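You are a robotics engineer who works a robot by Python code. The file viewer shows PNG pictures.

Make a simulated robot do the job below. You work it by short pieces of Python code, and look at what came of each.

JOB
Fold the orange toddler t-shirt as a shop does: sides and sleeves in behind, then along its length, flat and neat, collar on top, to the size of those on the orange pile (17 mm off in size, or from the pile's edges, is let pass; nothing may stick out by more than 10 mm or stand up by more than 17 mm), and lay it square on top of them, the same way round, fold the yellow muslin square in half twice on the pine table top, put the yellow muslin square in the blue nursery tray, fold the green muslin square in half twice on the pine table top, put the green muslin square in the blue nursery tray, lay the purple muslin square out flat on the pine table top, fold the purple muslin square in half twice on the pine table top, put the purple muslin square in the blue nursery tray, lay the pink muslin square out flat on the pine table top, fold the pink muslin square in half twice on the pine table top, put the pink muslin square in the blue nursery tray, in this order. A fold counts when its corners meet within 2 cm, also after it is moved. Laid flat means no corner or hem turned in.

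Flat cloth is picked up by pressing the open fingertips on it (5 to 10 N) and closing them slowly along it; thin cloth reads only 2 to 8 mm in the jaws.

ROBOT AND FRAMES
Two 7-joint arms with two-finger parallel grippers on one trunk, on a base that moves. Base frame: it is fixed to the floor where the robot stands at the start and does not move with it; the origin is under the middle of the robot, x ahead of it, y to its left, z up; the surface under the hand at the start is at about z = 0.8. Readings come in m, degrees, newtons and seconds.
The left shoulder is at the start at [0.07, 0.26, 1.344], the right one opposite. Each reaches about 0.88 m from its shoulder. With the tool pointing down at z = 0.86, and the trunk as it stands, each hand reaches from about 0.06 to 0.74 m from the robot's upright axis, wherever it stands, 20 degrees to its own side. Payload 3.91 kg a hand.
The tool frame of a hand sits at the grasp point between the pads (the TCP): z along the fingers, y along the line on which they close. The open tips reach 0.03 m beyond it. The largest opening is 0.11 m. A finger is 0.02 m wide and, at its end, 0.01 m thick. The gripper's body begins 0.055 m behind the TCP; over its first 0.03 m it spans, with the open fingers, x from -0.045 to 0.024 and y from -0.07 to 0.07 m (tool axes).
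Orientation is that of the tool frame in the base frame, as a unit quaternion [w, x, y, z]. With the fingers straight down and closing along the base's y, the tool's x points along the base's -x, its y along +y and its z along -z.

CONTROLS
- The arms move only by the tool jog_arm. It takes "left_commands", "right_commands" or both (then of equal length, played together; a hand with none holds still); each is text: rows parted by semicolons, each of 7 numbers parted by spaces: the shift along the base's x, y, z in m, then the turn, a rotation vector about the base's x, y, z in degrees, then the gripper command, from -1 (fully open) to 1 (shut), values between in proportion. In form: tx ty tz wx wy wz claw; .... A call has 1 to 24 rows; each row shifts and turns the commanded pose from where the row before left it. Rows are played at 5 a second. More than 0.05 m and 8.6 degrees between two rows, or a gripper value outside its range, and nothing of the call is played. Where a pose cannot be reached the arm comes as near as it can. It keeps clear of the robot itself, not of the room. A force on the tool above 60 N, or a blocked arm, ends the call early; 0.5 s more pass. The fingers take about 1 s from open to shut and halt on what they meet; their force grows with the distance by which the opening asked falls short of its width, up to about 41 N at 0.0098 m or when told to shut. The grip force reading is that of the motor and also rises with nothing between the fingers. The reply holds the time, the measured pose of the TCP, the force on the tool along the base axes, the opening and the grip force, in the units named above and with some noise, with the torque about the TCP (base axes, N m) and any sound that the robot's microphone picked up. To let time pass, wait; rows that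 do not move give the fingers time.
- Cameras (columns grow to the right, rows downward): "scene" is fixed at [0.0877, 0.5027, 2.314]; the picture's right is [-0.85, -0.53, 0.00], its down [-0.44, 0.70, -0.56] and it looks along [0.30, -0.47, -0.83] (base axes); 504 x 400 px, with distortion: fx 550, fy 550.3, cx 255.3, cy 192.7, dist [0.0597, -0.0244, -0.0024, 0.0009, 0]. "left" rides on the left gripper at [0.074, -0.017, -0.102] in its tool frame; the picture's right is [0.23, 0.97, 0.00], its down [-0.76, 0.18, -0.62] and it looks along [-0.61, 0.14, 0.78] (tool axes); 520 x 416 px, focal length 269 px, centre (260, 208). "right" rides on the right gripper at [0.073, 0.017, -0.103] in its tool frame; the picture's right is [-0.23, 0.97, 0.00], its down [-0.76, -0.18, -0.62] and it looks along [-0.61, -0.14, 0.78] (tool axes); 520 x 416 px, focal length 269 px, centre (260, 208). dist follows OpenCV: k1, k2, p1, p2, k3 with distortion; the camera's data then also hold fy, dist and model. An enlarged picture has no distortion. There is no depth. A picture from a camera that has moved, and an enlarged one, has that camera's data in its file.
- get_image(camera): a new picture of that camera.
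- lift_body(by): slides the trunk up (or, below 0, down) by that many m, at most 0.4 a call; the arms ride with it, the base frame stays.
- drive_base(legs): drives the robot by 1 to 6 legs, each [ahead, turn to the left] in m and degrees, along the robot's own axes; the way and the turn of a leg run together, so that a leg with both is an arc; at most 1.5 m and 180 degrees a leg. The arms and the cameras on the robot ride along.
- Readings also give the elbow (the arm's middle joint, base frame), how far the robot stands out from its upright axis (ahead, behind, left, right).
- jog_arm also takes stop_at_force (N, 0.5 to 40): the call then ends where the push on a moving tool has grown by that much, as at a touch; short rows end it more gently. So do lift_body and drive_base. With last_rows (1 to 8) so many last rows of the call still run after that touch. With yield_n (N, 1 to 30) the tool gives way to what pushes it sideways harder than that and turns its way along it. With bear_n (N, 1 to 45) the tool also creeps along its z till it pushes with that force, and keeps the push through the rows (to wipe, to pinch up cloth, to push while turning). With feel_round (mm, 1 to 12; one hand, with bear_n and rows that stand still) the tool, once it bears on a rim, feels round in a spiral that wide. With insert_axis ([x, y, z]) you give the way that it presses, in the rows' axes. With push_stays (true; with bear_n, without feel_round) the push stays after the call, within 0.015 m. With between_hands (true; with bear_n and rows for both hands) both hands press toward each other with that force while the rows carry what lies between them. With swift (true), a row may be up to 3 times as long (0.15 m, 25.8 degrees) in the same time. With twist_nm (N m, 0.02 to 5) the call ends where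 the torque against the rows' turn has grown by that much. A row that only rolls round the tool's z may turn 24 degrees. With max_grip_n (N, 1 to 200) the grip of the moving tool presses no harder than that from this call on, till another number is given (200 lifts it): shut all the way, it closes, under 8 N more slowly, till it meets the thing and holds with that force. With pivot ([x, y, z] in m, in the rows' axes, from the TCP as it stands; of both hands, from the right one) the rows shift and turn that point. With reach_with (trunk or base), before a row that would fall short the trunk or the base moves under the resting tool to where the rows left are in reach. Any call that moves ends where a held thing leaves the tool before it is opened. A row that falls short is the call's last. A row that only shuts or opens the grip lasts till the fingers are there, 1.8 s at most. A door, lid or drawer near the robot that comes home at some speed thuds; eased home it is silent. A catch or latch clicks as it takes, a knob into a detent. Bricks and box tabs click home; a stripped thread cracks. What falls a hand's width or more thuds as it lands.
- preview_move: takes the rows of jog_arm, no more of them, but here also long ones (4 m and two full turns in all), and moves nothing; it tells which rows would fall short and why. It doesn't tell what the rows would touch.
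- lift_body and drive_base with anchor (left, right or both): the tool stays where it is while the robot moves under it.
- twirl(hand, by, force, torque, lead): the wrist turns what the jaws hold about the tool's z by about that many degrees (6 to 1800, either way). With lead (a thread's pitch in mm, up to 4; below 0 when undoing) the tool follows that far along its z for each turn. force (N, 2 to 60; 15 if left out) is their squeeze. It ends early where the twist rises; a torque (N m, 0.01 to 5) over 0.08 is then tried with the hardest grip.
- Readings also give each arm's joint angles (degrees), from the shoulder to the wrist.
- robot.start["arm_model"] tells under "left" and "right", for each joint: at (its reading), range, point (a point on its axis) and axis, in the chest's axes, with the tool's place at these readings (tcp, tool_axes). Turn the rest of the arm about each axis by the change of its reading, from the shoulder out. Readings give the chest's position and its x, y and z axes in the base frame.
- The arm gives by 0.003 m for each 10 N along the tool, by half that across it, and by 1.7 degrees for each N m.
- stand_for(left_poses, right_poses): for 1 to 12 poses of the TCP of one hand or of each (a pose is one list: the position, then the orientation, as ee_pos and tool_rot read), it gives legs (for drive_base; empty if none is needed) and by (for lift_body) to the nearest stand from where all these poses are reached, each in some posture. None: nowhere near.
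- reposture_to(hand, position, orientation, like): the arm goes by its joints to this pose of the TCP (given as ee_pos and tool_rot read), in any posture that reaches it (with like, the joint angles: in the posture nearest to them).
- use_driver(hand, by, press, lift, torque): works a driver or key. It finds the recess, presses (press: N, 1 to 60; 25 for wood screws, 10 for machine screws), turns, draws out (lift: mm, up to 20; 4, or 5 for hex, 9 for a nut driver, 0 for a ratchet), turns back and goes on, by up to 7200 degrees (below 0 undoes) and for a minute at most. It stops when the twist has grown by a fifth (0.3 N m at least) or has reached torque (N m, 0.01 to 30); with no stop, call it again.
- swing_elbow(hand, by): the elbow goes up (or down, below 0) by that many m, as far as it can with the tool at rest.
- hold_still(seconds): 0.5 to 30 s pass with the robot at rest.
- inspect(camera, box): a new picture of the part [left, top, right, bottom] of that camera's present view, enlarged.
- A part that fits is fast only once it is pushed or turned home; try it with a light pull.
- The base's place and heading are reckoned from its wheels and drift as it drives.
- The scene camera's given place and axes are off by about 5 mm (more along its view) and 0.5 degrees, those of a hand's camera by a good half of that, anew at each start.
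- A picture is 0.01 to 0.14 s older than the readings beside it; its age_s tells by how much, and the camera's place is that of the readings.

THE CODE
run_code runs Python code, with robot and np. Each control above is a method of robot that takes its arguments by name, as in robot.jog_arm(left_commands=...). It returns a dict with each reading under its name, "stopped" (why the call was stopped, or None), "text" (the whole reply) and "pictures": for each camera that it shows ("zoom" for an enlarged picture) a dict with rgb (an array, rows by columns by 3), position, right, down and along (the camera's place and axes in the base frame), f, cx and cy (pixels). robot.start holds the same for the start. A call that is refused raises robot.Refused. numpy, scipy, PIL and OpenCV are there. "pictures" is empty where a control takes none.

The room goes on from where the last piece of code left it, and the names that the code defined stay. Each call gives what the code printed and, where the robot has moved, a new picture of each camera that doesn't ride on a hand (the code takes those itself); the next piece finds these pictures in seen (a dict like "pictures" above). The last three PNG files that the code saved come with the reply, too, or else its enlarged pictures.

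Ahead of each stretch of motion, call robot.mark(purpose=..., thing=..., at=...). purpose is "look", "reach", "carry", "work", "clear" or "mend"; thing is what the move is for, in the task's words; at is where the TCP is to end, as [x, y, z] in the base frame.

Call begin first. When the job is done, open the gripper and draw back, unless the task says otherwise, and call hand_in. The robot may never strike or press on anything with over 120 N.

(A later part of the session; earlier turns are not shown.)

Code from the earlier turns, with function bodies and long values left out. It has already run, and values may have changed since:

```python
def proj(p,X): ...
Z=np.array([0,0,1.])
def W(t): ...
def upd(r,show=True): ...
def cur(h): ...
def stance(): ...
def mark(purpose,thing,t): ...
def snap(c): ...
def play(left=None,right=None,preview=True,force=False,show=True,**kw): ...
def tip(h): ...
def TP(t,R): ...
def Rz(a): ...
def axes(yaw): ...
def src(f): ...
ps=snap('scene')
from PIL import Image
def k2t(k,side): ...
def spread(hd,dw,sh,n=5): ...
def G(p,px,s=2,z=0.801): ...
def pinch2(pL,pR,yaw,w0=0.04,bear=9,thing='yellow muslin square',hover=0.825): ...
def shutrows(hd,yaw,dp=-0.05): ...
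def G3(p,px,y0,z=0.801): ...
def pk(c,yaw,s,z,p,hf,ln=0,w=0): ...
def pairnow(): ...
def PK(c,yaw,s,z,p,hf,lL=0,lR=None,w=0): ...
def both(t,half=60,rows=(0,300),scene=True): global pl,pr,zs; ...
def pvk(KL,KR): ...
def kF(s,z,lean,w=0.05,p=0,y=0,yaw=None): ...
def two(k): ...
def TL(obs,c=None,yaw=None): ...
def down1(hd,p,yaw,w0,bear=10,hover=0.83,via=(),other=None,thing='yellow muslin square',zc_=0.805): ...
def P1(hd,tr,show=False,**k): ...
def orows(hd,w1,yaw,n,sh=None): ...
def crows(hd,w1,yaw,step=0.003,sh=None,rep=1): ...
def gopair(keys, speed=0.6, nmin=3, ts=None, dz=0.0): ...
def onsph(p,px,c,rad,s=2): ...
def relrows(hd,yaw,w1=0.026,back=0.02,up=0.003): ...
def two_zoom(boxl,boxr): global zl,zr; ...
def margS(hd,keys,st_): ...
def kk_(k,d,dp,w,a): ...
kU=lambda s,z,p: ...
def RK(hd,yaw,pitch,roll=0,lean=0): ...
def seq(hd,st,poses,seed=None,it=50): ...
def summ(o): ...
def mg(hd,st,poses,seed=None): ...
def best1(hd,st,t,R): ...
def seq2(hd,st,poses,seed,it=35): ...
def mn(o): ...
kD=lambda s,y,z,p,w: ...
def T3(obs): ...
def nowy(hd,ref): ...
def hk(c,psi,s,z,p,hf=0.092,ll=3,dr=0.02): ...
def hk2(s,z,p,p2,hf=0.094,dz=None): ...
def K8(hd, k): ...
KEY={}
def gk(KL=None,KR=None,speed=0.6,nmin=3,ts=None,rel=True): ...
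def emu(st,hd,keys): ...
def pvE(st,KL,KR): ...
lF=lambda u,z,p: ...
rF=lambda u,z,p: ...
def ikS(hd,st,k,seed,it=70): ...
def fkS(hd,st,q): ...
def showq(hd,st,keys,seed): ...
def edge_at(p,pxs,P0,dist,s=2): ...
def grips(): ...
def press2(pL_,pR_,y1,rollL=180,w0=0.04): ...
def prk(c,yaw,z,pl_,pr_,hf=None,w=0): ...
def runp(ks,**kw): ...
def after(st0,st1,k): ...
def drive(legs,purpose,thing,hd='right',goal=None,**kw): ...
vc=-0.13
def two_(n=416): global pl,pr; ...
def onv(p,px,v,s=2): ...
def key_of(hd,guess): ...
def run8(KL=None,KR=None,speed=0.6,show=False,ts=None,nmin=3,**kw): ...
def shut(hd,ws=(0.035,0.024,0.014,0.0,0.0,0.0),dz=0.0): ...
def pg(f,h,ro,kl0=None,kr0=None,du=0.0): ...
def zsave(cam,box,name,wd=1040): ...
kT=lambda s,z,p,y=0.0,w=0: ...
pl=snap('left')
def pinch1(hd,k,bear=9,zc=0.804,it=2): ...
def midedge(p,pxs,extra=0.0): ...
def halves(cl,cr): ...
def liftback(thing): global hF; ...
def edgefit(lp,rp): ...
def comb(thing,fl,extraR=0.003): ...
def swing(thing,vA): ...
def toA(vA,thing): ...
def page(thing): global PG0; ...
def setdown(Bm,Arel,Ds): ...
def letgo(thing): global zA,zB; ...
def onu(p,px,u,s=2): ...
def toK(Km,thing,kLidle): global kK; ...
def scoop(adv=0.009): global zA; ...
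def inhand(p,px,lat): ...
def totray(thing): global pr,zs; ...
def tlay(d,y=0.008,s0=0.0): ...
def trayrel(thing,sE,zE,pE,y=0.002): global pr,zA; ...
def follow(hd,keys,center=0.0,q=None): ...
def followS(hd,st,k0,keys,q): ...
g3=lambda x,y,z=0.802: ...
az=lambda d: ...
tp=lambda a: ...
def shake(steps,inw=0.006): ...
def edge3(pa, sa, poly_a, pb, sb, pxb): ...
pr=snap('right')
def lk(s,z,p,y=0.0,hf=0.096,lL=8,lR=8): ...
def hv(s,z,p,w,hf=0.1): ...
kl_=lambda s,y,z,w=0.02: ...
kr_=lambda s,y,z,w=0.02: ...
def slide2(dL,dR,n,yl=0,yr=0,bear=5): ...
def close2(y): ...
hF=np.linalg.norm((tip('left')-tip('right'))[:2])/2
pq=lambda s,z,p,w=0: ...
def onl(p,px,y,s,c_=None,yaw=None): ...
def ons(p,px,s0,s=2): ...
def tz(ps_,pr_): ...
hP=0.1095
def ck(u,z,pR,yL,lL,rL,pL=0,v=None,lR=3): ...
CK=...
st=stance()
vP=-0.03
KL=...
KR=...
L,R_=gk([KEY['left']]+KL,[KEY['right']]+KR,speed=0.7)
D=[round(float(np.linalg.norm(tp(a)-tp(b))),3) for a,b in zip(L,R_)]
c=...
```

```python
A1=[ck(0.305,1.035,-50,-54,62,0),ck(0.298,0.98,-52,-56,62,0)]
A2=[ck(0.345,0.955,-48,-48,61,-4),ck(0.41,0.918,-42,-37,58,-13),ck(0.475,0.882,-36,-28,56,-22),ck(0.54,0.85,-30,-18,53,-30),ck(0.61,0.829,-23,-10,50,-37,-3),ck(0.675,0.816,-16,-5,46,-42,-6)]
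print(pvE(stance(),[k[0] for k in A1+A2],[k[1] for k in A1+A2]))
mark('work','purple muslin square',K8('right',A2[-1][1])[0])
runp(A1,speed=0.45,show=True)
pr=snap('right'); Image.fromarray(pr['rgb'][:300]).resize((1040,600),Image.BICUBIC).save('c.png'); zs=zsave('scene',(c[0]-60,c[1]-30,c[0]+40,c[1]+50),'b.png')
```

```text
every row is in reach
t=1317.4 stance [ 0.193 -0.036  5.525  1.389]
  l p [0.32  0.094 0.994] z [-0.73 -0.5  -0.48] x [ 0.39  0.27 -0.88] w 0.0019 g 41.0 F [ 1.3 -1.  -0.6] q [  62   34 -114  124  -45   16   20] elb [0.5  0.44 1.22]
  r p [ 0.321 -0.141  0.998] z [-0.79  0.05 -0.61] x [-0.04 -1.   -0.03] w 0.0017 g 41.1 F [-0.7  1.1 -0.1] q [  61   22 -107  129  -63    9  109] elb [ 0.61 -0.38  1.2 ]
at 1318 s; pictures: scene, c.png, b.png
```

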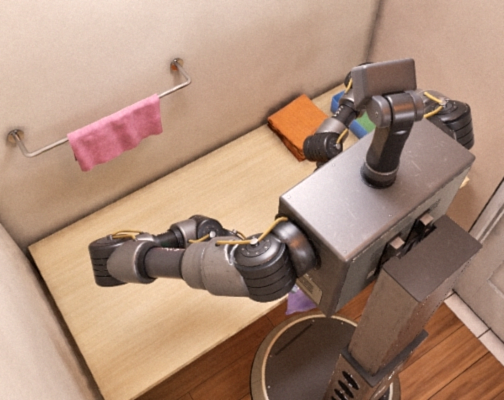

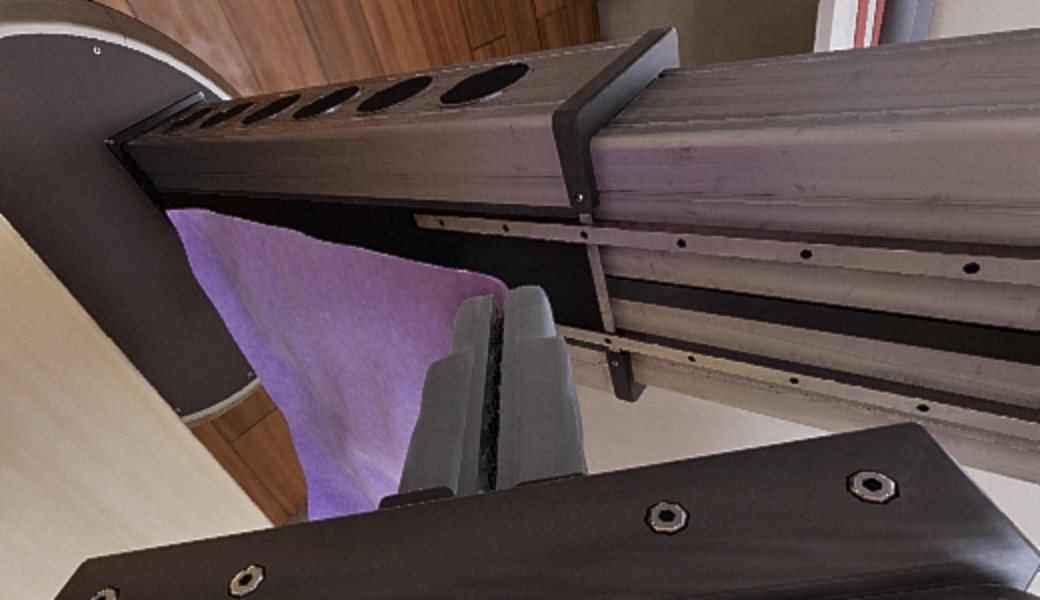

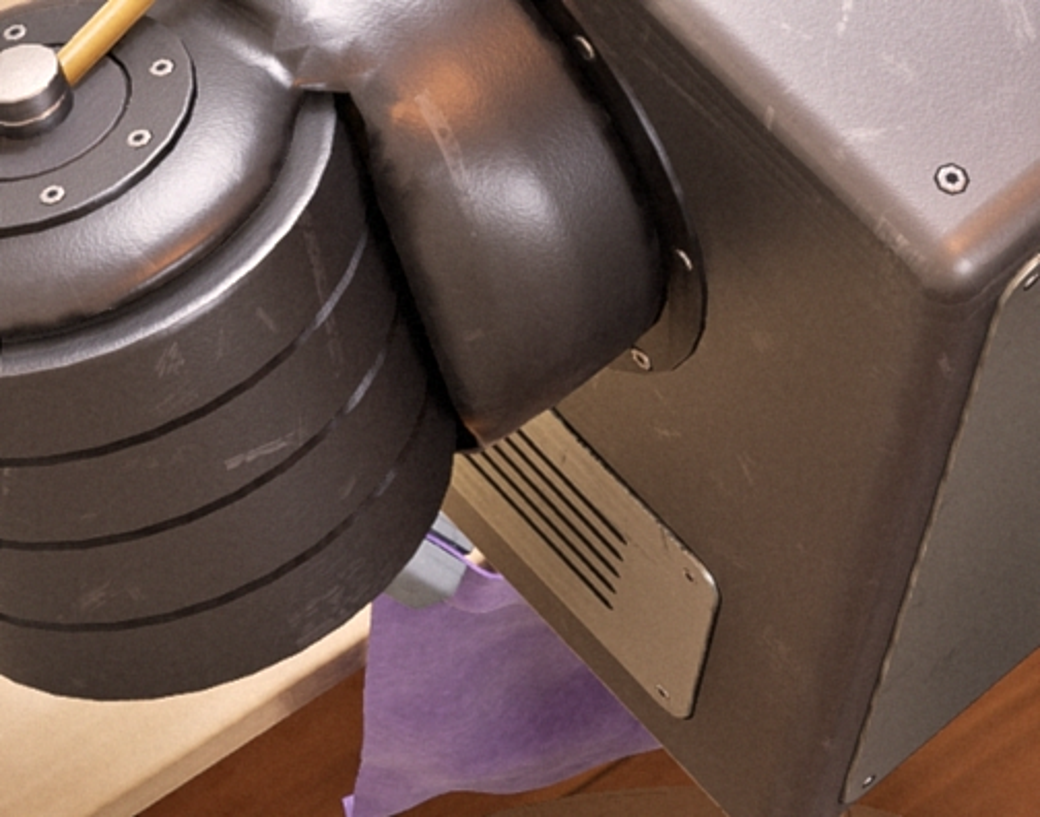

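```python
runp(A2,speed=0.36,show=True); print(grips())
two_(416); c=proj(ps,W(np.array([0.56,-0.03,0.8]))); zs=zsave('scene',(c[0]-70,c[1]-56,c[0]+70,c[1]+56),'b.png')
```

```text
t=1328.1 stance [ 0.193 -0.037  5.525  1.389]
  l p [0.679 0.101 0.838] z [-0.13 -0.71 -0.69] x [-0.67  0.58 -0.47] w 0.0019 g 41.0 F [ 0.5 -0.2  1.3] q [ 56  19 -98  53 -41  30  68] elb [0.53 0.35 1.18]
  r p [ 0.683 -0.141  0.845] z [-0.28  0.05 -0.96] x [-0.01 -1.   -0.05] w 0.0017 g 41.0 F [-0.4  0.2 -0.2] q [  69   12 -117   64  -59   10   61] elb [ 0.64 -0.3   1.24]
{'left': (0.0019, 41.0), 'right': (0.0017, 41.0)}
at 1328 s; pictures: scene, a.png, c.png, b.png
```

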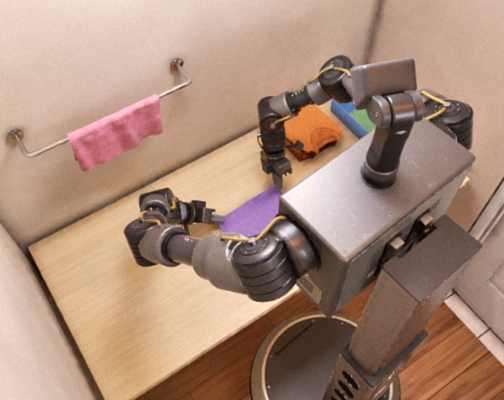

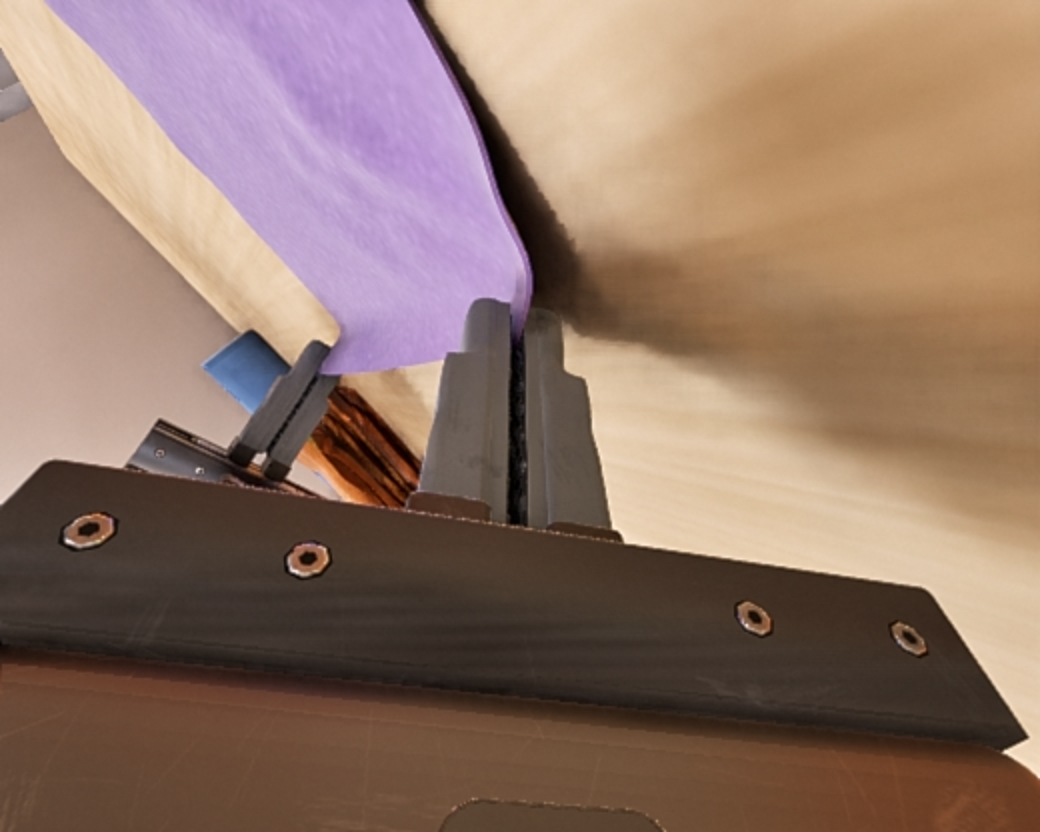

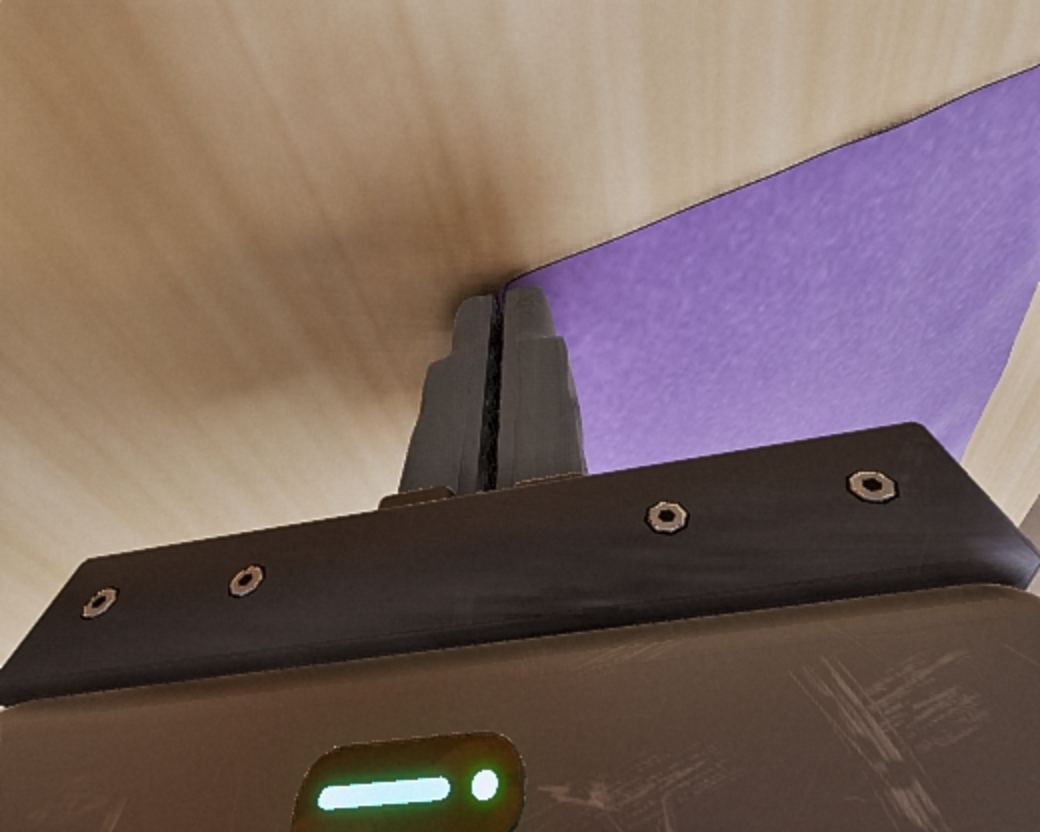

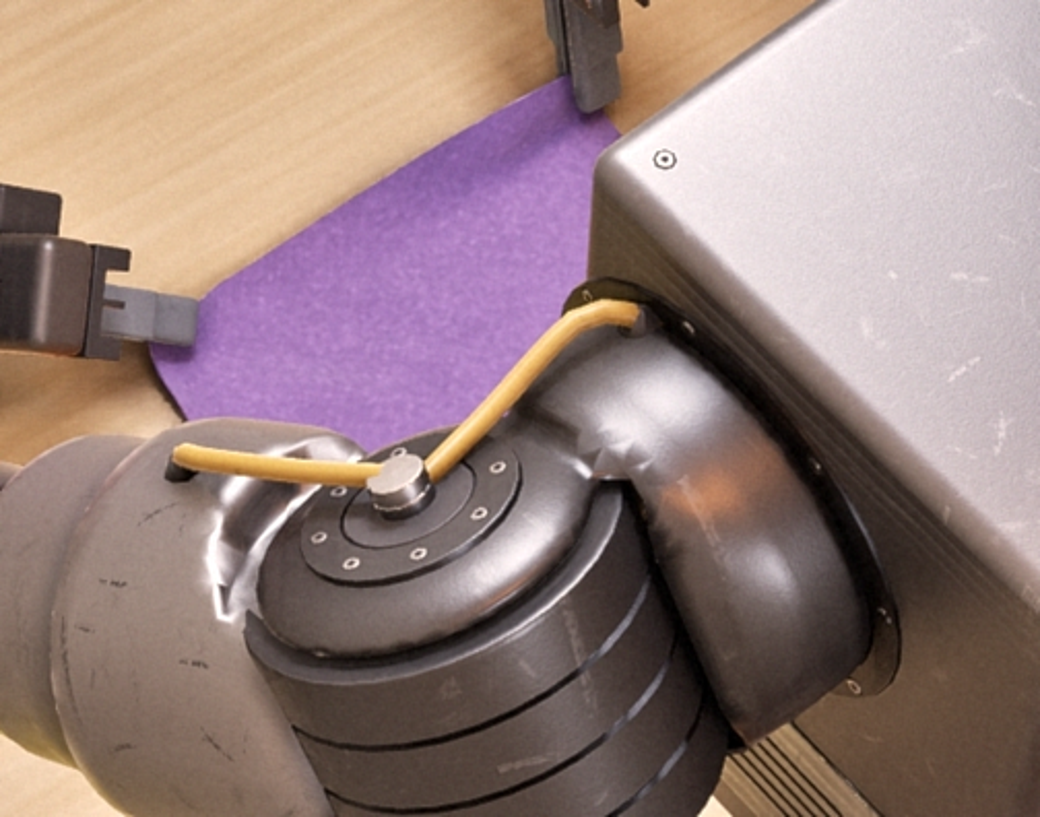

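```python
print('near hem',[G(pr,px,2,0.802).round(4).tolist() for px in [(1038,283),(1000,380),(965,452)]],'right edge',[G(pr,px,2,0.802).round(4).tolist() for px in [(1038,66),(700,205)]])
mark('clear','purple muslin square',np.array([0.57,0.08,0.92]))
def rel_ax(hd,w1=0.022,back=0.02,up=0.008):
    R=cur(hd)[1]; t=tip(hd); ax=R[:,2]; h=np.array([ax[0],ax[1],0]); h/=np.linalg.norm(h)
    return [(TP(t-h*back*f+Z*up*g,R),R,w) for w,f,g in ((w1*0.6,0.05,0.5),(w1,0.3,0.8),(w1,0.7,1.0),(w1,1.0,1.3))]
play(rel_ax('left',up=0.01),rel_ax('right',back=0.016,up=0.004),show=True)
for h_ in KEY: KEY[h_]=(*tip(h_),*KEY[h_][3:5],0.022,*KEY[h_][6:])
tl=tip('left'); tr_=tip('right')
KL=[(tl[0],tl[1]+0.005,0.87,-4,-4,0.03,36,-25),(0.63,0.09,0.90,0,0,0.04,14,70),(0.575,0.08,0.89,0,0,0.04,0,180)]
KR=[(tr_[0]+0.002,tr_[1],0.855,0,-12,0.03,2,0),(0.635,-0.14,0.89,0,-4,0.04,0,0),(0.575,-0.14,0.89,0,0,0.04,0,0)]
run8(KL,KR,speed=0.9,show=True)
r=upd(robot.lift_body(by=-0.12,anchor='both'),show=False); print(r.get('stopped'))
two_(416); zs=zsave('scene',(c[0]-70,c[1]-56,c[0]+70,c[1]+56),'b.png')
```

```text
near hem [[0.4538, -0.0625, 0.802], [0.4499, -0.0081, 0.802], [0.4514, 0.0422, 0.802]] right edge [[0.4955, -0.1526, 0.802], [0.6087, -0.1468, 0.802]]
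t=1329.4 stance [ 0.193 -0.036  5.525  1.389]
  l p [0.683 0.12  0.851] z [-0.13 -0.71 -0.69] x [-0.67  0.58 -0.47] w 0.0219 g 0.0 F [ 0.9 -0.4 -0.5] q [ 57  21 -98  55 -43  31  68] elb [0.53 0.37 1.19]
  r p [ 0.699 -0.144  0.85 ] z [-0.28  0.05 -0.96] x [-0.01 -1.   -0.05] w 0.0219 g 0.2 F [-0.5  0.2 -0.3] q [  70   11 -117   60  -60   13   58] elb [ 0.64 -0.3   1.25]
t=1338.2 stance [ 0.193 -0.036  5.525  1.39 ]
  l p [0.575 0.08  0.92 ] z [ 0.01 -0.   -1.  ] x [ 0. -1.  0.] w 0.0390 g 0.0 F [ 1.1  0.3 -0.4] q [  82    5 -126  104  -56  -17  -88] elb [0.61 0.27 1.32]
  r p [ 0.575 -0.14   0.92 ] z [ 0.  0. -1.] x [-0. -1.  0.] w 0.0397 g 0.2 F [-0.2  0.   0.1] q [  74   18 -116  112  -66  -25   98] elb [ 0.65 -0.34  1.28]
None
at 1341 s; pictures: scene, a.png, c.png, b.png
```

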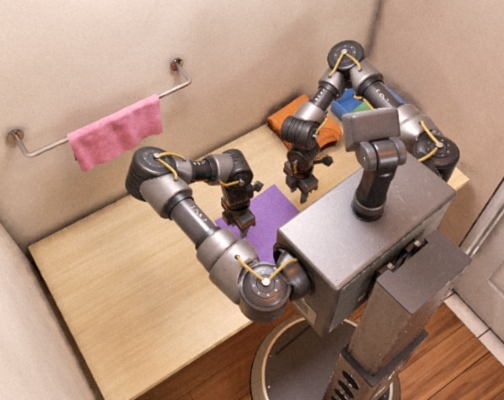

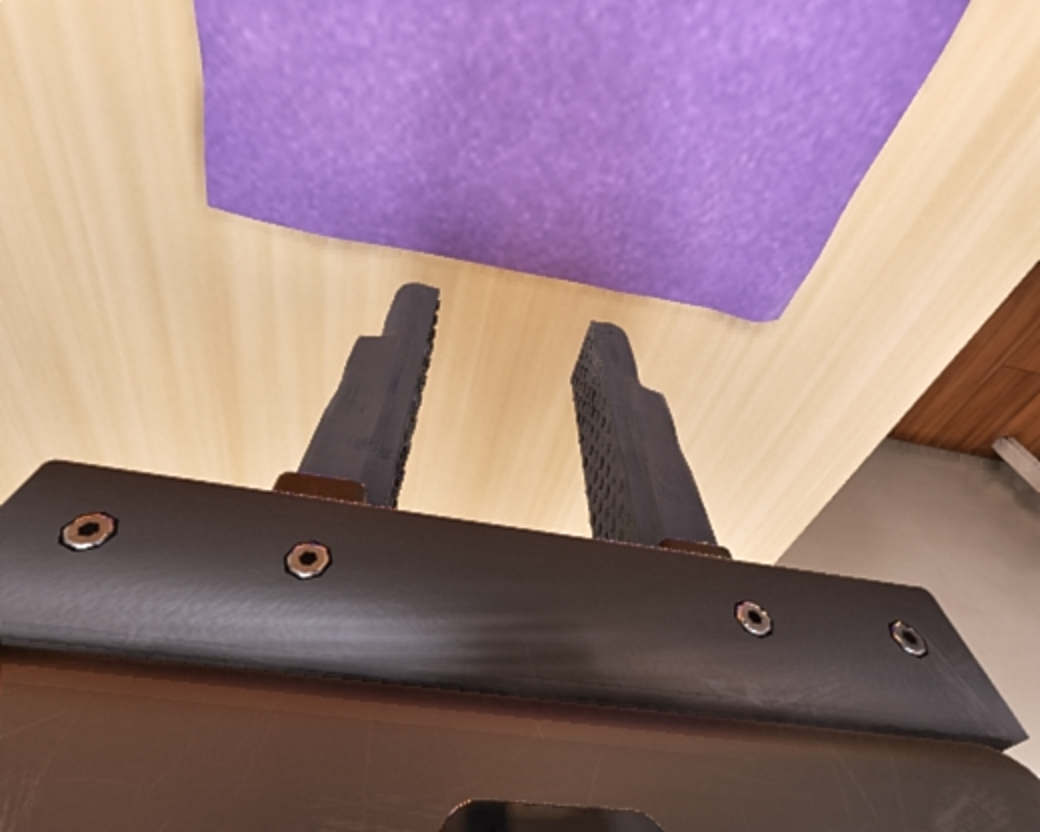

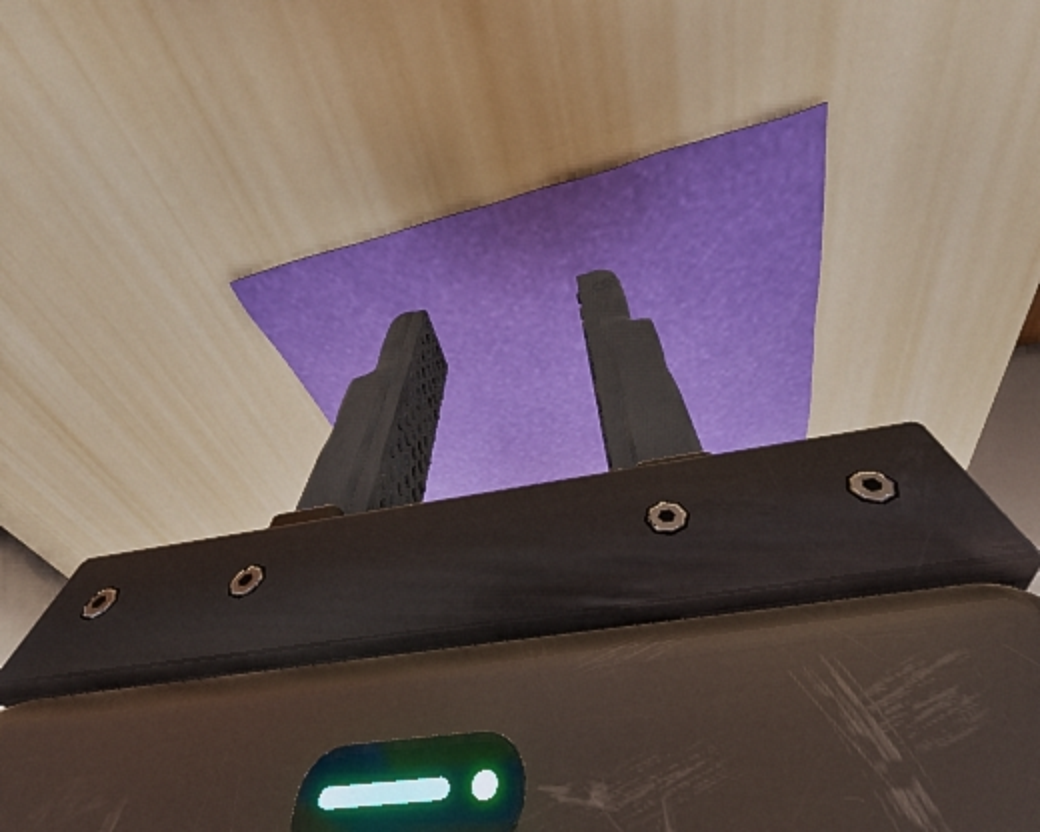

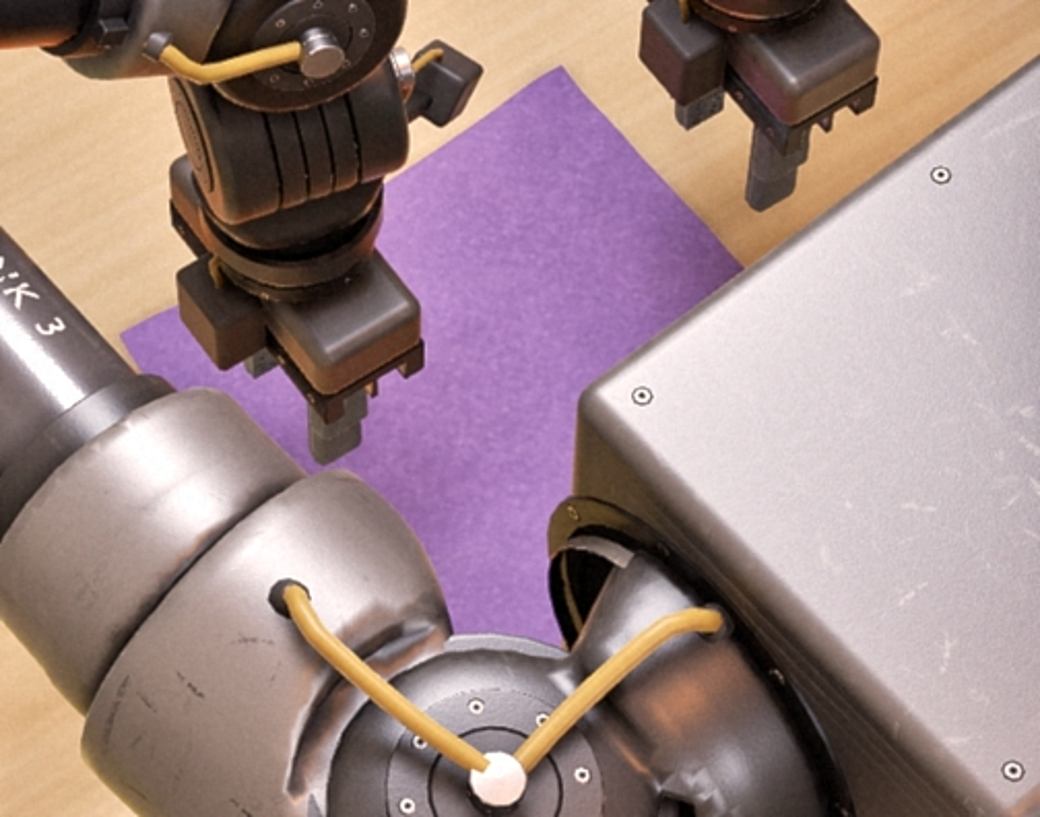

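```python
Cs={'FL':G(pl,(208,206)),'NL':G(pl,(778,320)),'FR':G(pr,(230,283)),'NR':G(pr,(827,102))}
for k_,v_ in Cs.items(): print(k_,v_.round(4))
for a_,b__ in (('FL','NL'),('FR','NR'),('FL','FR'),('NL','NR'),('FL','NR'),('FR','NL')): print(a_,b__,np.linalg.norm(Cs[a_]-Cs[b__]).round(4))
zB=zsave('left',(340,110,440,190),'a.png',wd=900); zA=zsave('right',(350,30,450,110),'c.png',wd=900)
mL=midedge(pl,[(208,206),(300,231),(420,251),(520,272),(620,292),(720,312),(760,322),(778,320)]); mR=midedge(pr,[(230,283),(330,253),(430,223),(530,192),(630,161),(730,131),(827,102)]); print(mL,mR)
```

```text
FL [0.692 0.1   0.801]
NL [0.448 0.092 0.801]
FR [ 0.704 -0.141  0.801]
NR [ 0.457 -0.154  0.801]
FL NL 0.2444
FR NR 0.2472
FL FR 0.2411
NL NR 0.2465
FL NR 0.3463
FR NL 0.3461
len 0.2450 ends [0.692 0.1   0.801] [0.448 0.092 0.801] dir 1.4
len 0.2472 ends [ 0.704 -0.141  0.801] [ 0.457 -0.154  0.801] dir 3.4
[0.57  0.098 0.801] [ 0.58  -0.147  0.801]
at 1341 s; pictures: a.png, c.png
```

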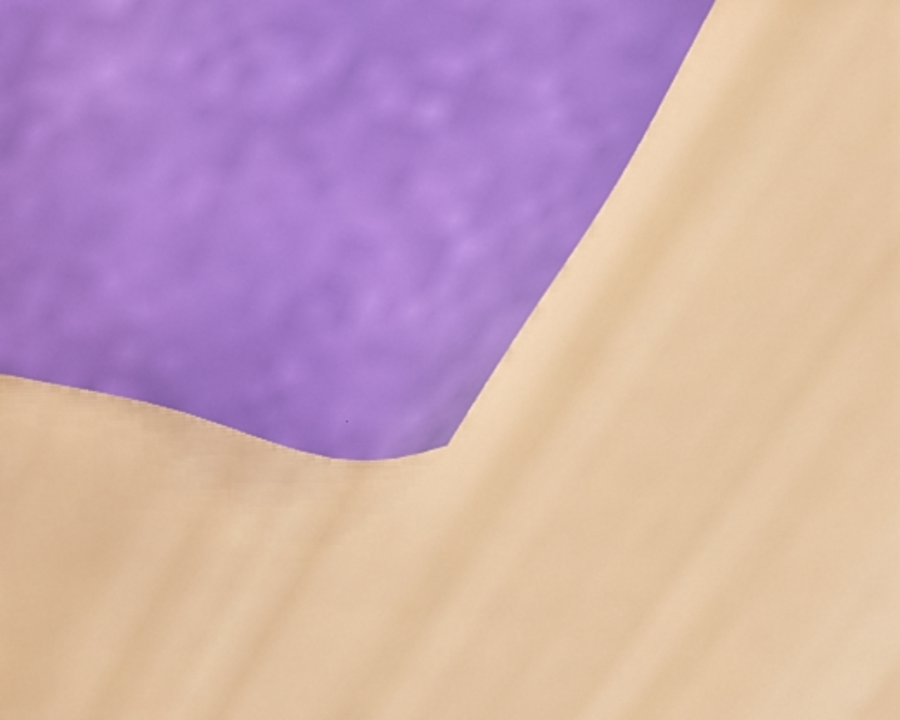

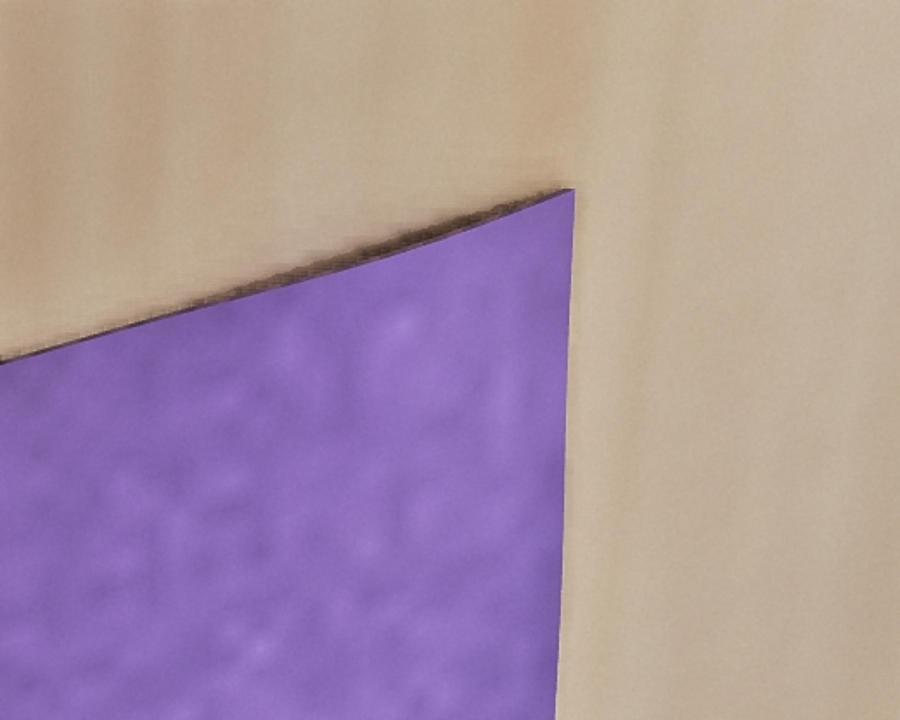

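```python
thing='purple muslin square'
y1=2.5; a,b=axes(y1); pL_=mL-b*0.0135-a*0.0007; pR_=mR+b*0.0135
mark('reach',thing,np.array([pL_[0],pL_[1],0.832]))
run8([(*pL_[:2],0.83,y1,0,0.04,0,180)],[(*pR_[:2],0.83,y1,0,0.04,0,0)],speed=0.5)
press2(pL_,pR_,y1); two_(300)
```

```text
left cop -0.0177 dp -0.38
left cop -0.0224 dp -0.66
right cop 0.011 dp 0.19
{'left': (array([ 0.005, -0.001]), 11.0), 'right': (array([-0.   ,  0.001]), 10.3)}
at 1346 s; pictures: scene, a.png, c.png
```

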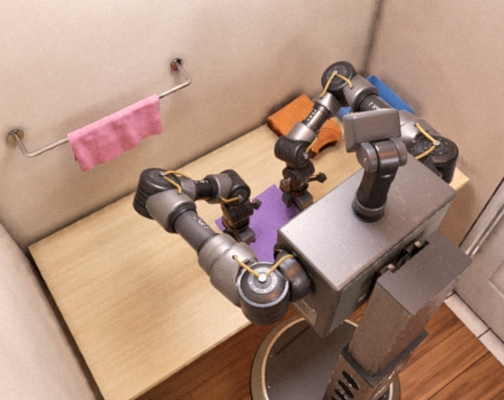

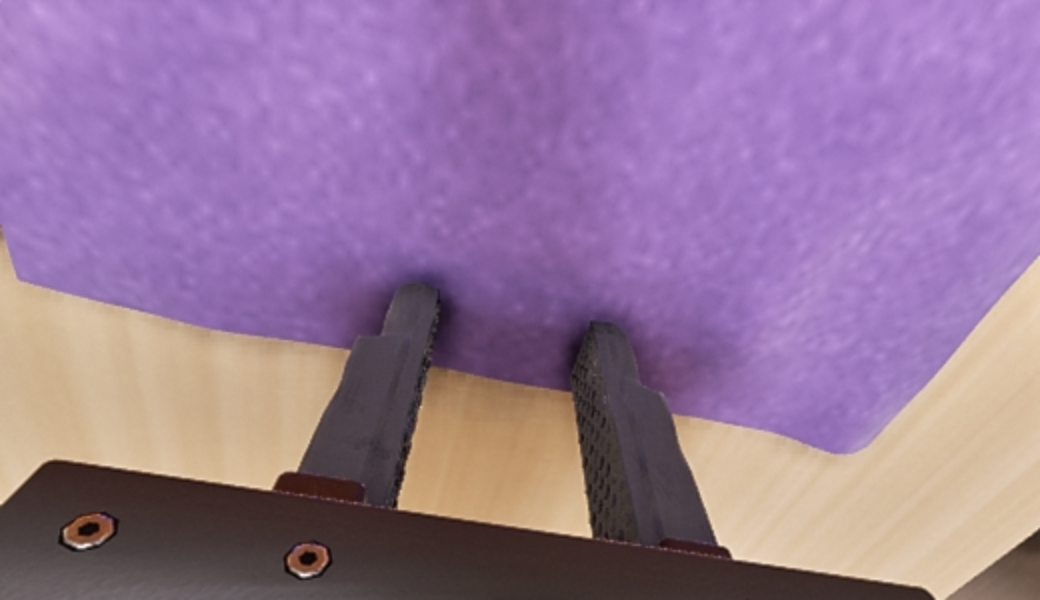

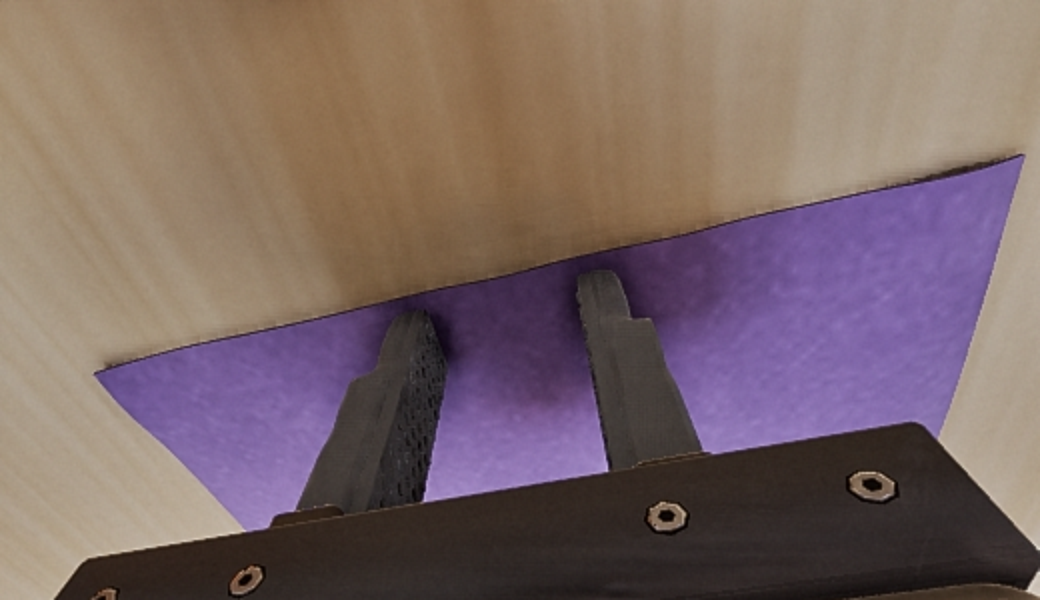

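```python
print(halves([(18,279),(868,446)],[(95,374),(1024,155)]))
mark('work',thing,np.array([pL_[0],pL_[1],0.832]))
close2(y1); two_(300)
```

```text
L [array([0.123, 0.011]), array([-0.123,  0.013])]
R [array([ 0.125, -0.012]), array([-0.123, -0.015])]
[np.float64(0.0), np.float64(0.0006000000000000033)]
{'left': (0.0027, 10.8), 'right': (0.0025, 40.9)}
at 1367 s; pictures: scene, a.png, c.png
```

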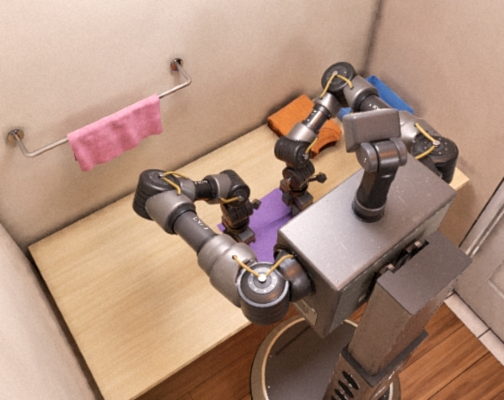

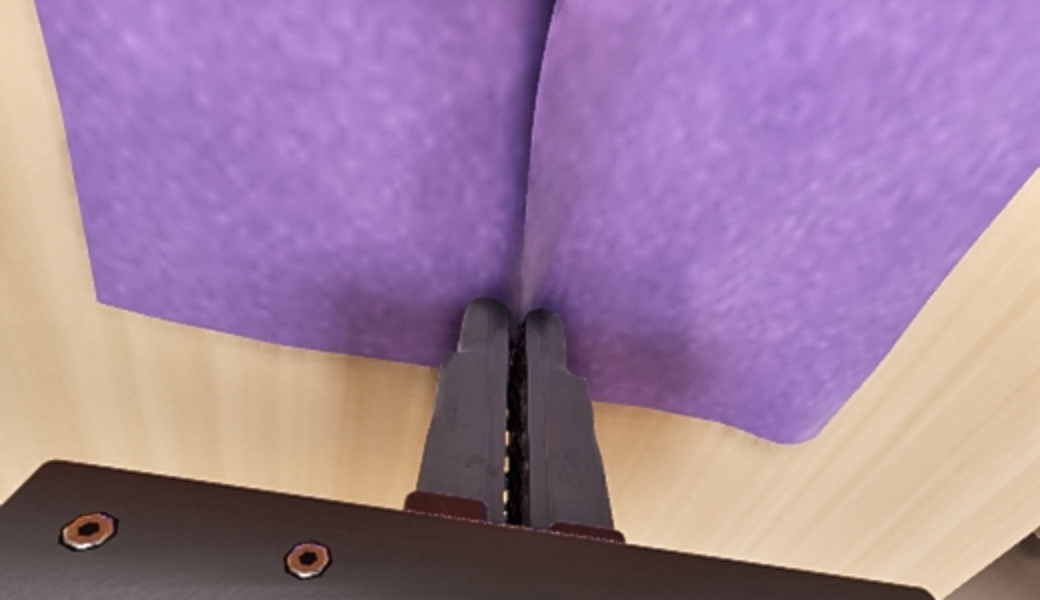

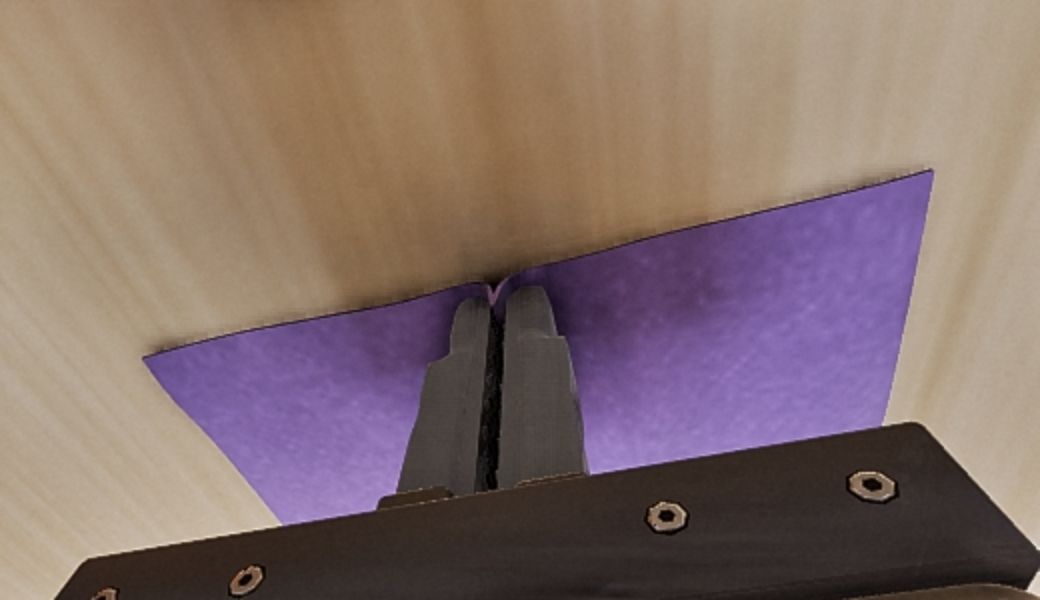

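```python
print(halves([(97,301),(815,437)],[(143,358),(933,170)]))
liftback(thing)
```

```text
L [array([0.104, 0.013]), array([-0.104,  0.013])]
R [array([ 0.107, -0.014]), array([-0.104, -0.016])]
[np.float64(0.0001500000000000043), np.float64(0.0015500000000000028)]
hF 0.108278435587524
[  0.05   -0.005 -30.35    1.27 ]
{'left': (0.0027, 11.5), 'right': (0.0023, 40.6)}
t=1372.6 stance [  0.052  -0.005 -30.697   1.268]
  l p [ 0.359 -0.032  0.963] z [-0.43  0.01 -0.9 ] x [-0.02 -1.   -0.  ] w 0.0027 g 11.0 F [ 1.  -0.7 -0.5] q [  92   28 -110  137  -57    6  -45] elb [0.62 0.14 1.27]
  r p [ 0.35  -0.25   0.965] z [-0.23  0.   -0.97] x [-0.01 -1.   -0.  ] w 0.0023 g 40.8 F [-0.1  0.3 -0.3] q [  99    3 -111  111  -71   14   76] elb [ 0.31 -0.45  1.32]
None
[ 0.347 -0.031  0.936] [ 0.343 -0.25   0.936] {'left': (0.0027, 11.0), 'right': (0.0023, 40.8)}
at 1373 s; pictures: scene, a.png, c.png
```

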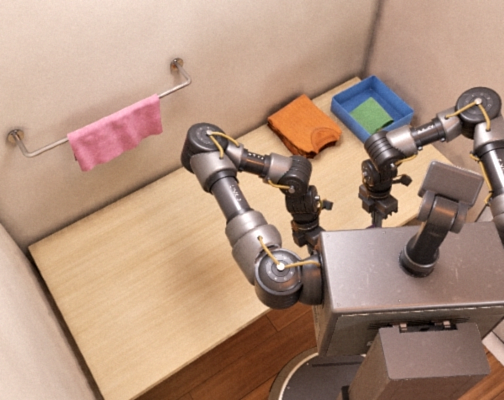

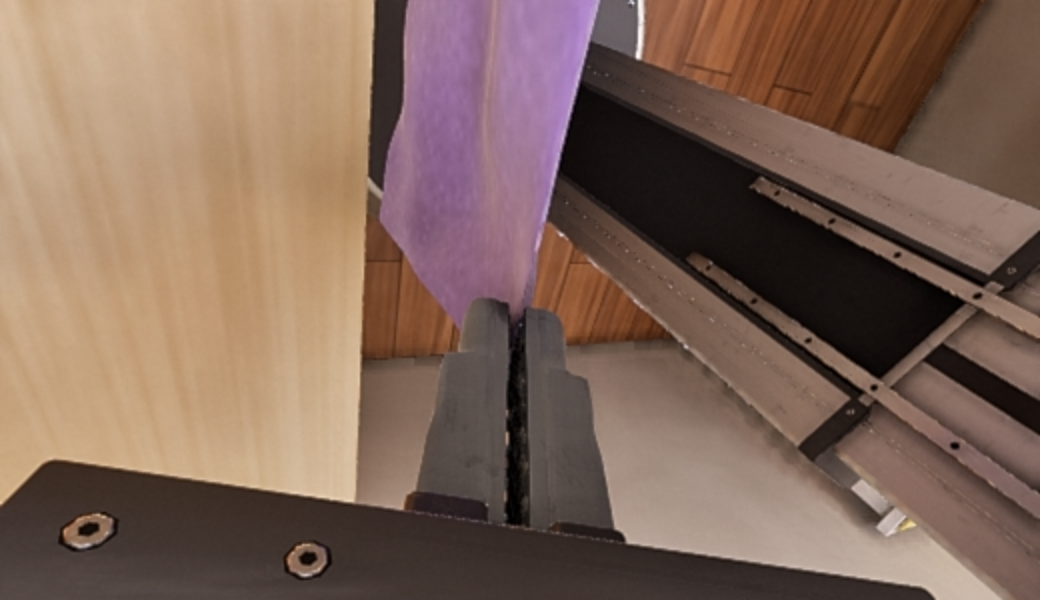

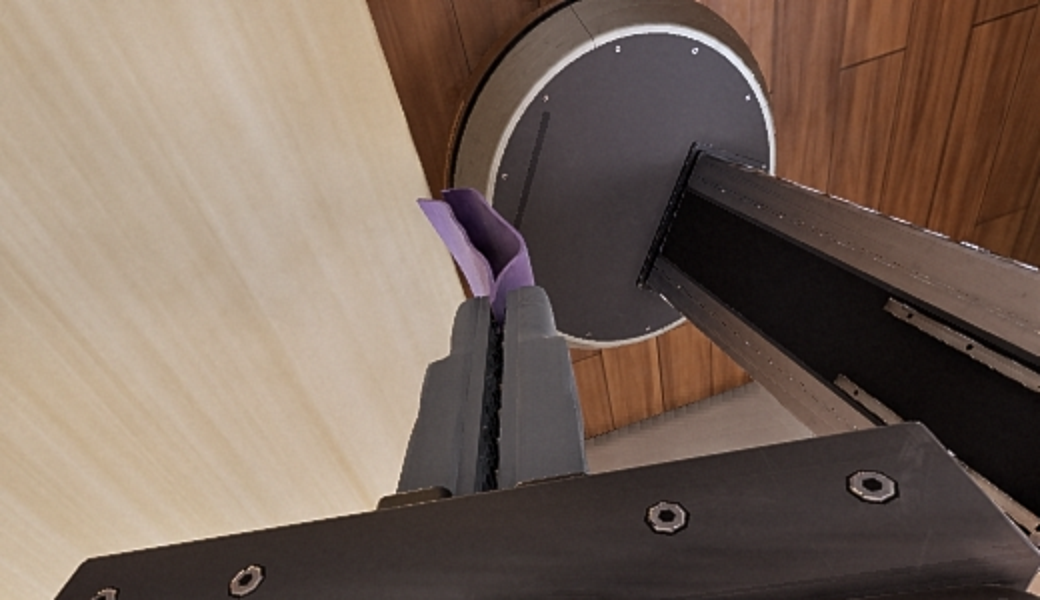

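```python
uE,ye=edgefit([(374,10),(366,200),(357,480)],[(368,5),(392,75),(425,180)]); print(uE,ye)
print('far corner R',onv(pr,(417,200),tip('right')[1]-0.013).round(3),'near corner R',onv(pr,(442,191),tip('right')[1]-0.013).round(3),'far corner L',onv(pl,(380,219),tip('left')[1]+0.012).round(3))
def comb(thing,fl,extraR=0.003,bk=0.006):
    e=uE+fl-0.021; d=fl-0.104
    ks=[prk((uE-0.024-bk,vc-0.005),ye,0.915+d,-28,-14),prk((uE-0.028-bk,vc),ye,0.875+d,-30,-15),prk((uE+0.006,vc),ye,0.872+d,-35,-16),prk((uE+0.04+d/2,vc),ye,0.86+d/2,-40,-17),prk((e-0.02,vc),ye,0.836,-44,-18),prk((e-0.007,vc),ye,0.816,-45,-18)]
    l_,r_=prk((e,vc),ye,0.810,-45,-18); ks.append((l_,(r_[0]+extraR,*r_[1:])))
    mark('work',thing,np.array(l_[:3])+Z*0.02); r=runp(ks,speed=0.35,show=True); print(grips()); return r
print(vc,hF)
```

```text
[[0.3518, -0.0869], [0.3527, -0.0174], [0.3533, 0.165], [0.351, -0.3285], [0.351, -0.3047], [0.3521, -0.2626]]
0.3540220123704946 -0.24198969935369513
far corner R [ 0.358 -0.263  0.83 ] near corner R [ 0.347 -0.263  0.829] far corner L [ 0.353 -0.019  0.826]
-0.13 0.108278435587524
at 1373 s; pictures: none, as the robot has not moved
```

```python
hF-=0.001
r=comb(thing,0.105,extraR=-0.002)
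two_(300); prB=pr; zA=zsave('right',(235,60,435,220),'b.png')
```

```text
t=1377.7 stance [  0.051  -0.005 -30.717   1.268]
  l p [ 0.458 -0.023  0.832] z [-0.7  -0.   -0.71] x [-0.   -1.    0.01] w 0.0027 g 11.1 F [ 0.9 -0.9 -0.3] q [  77   32 -119   94  -53   32  -89] elb [0.61 0.17 1.18]
  r p [ 0.443 -0.238  0.838] z [-0.3   0.   -0.95] x [-0. -1.  0.] w 0.0023 g 41.5 F [-0.4  0.5 -0.1] q [  84  -14 -125   65  -68   22   50] elb [ 0.35 -0.35  1.22]
{'left': (0.0027, 11.1), 'right': (0.0023, 41.5)}
at 1378 s; pictures: scene, a.png, c.png, b.png
```

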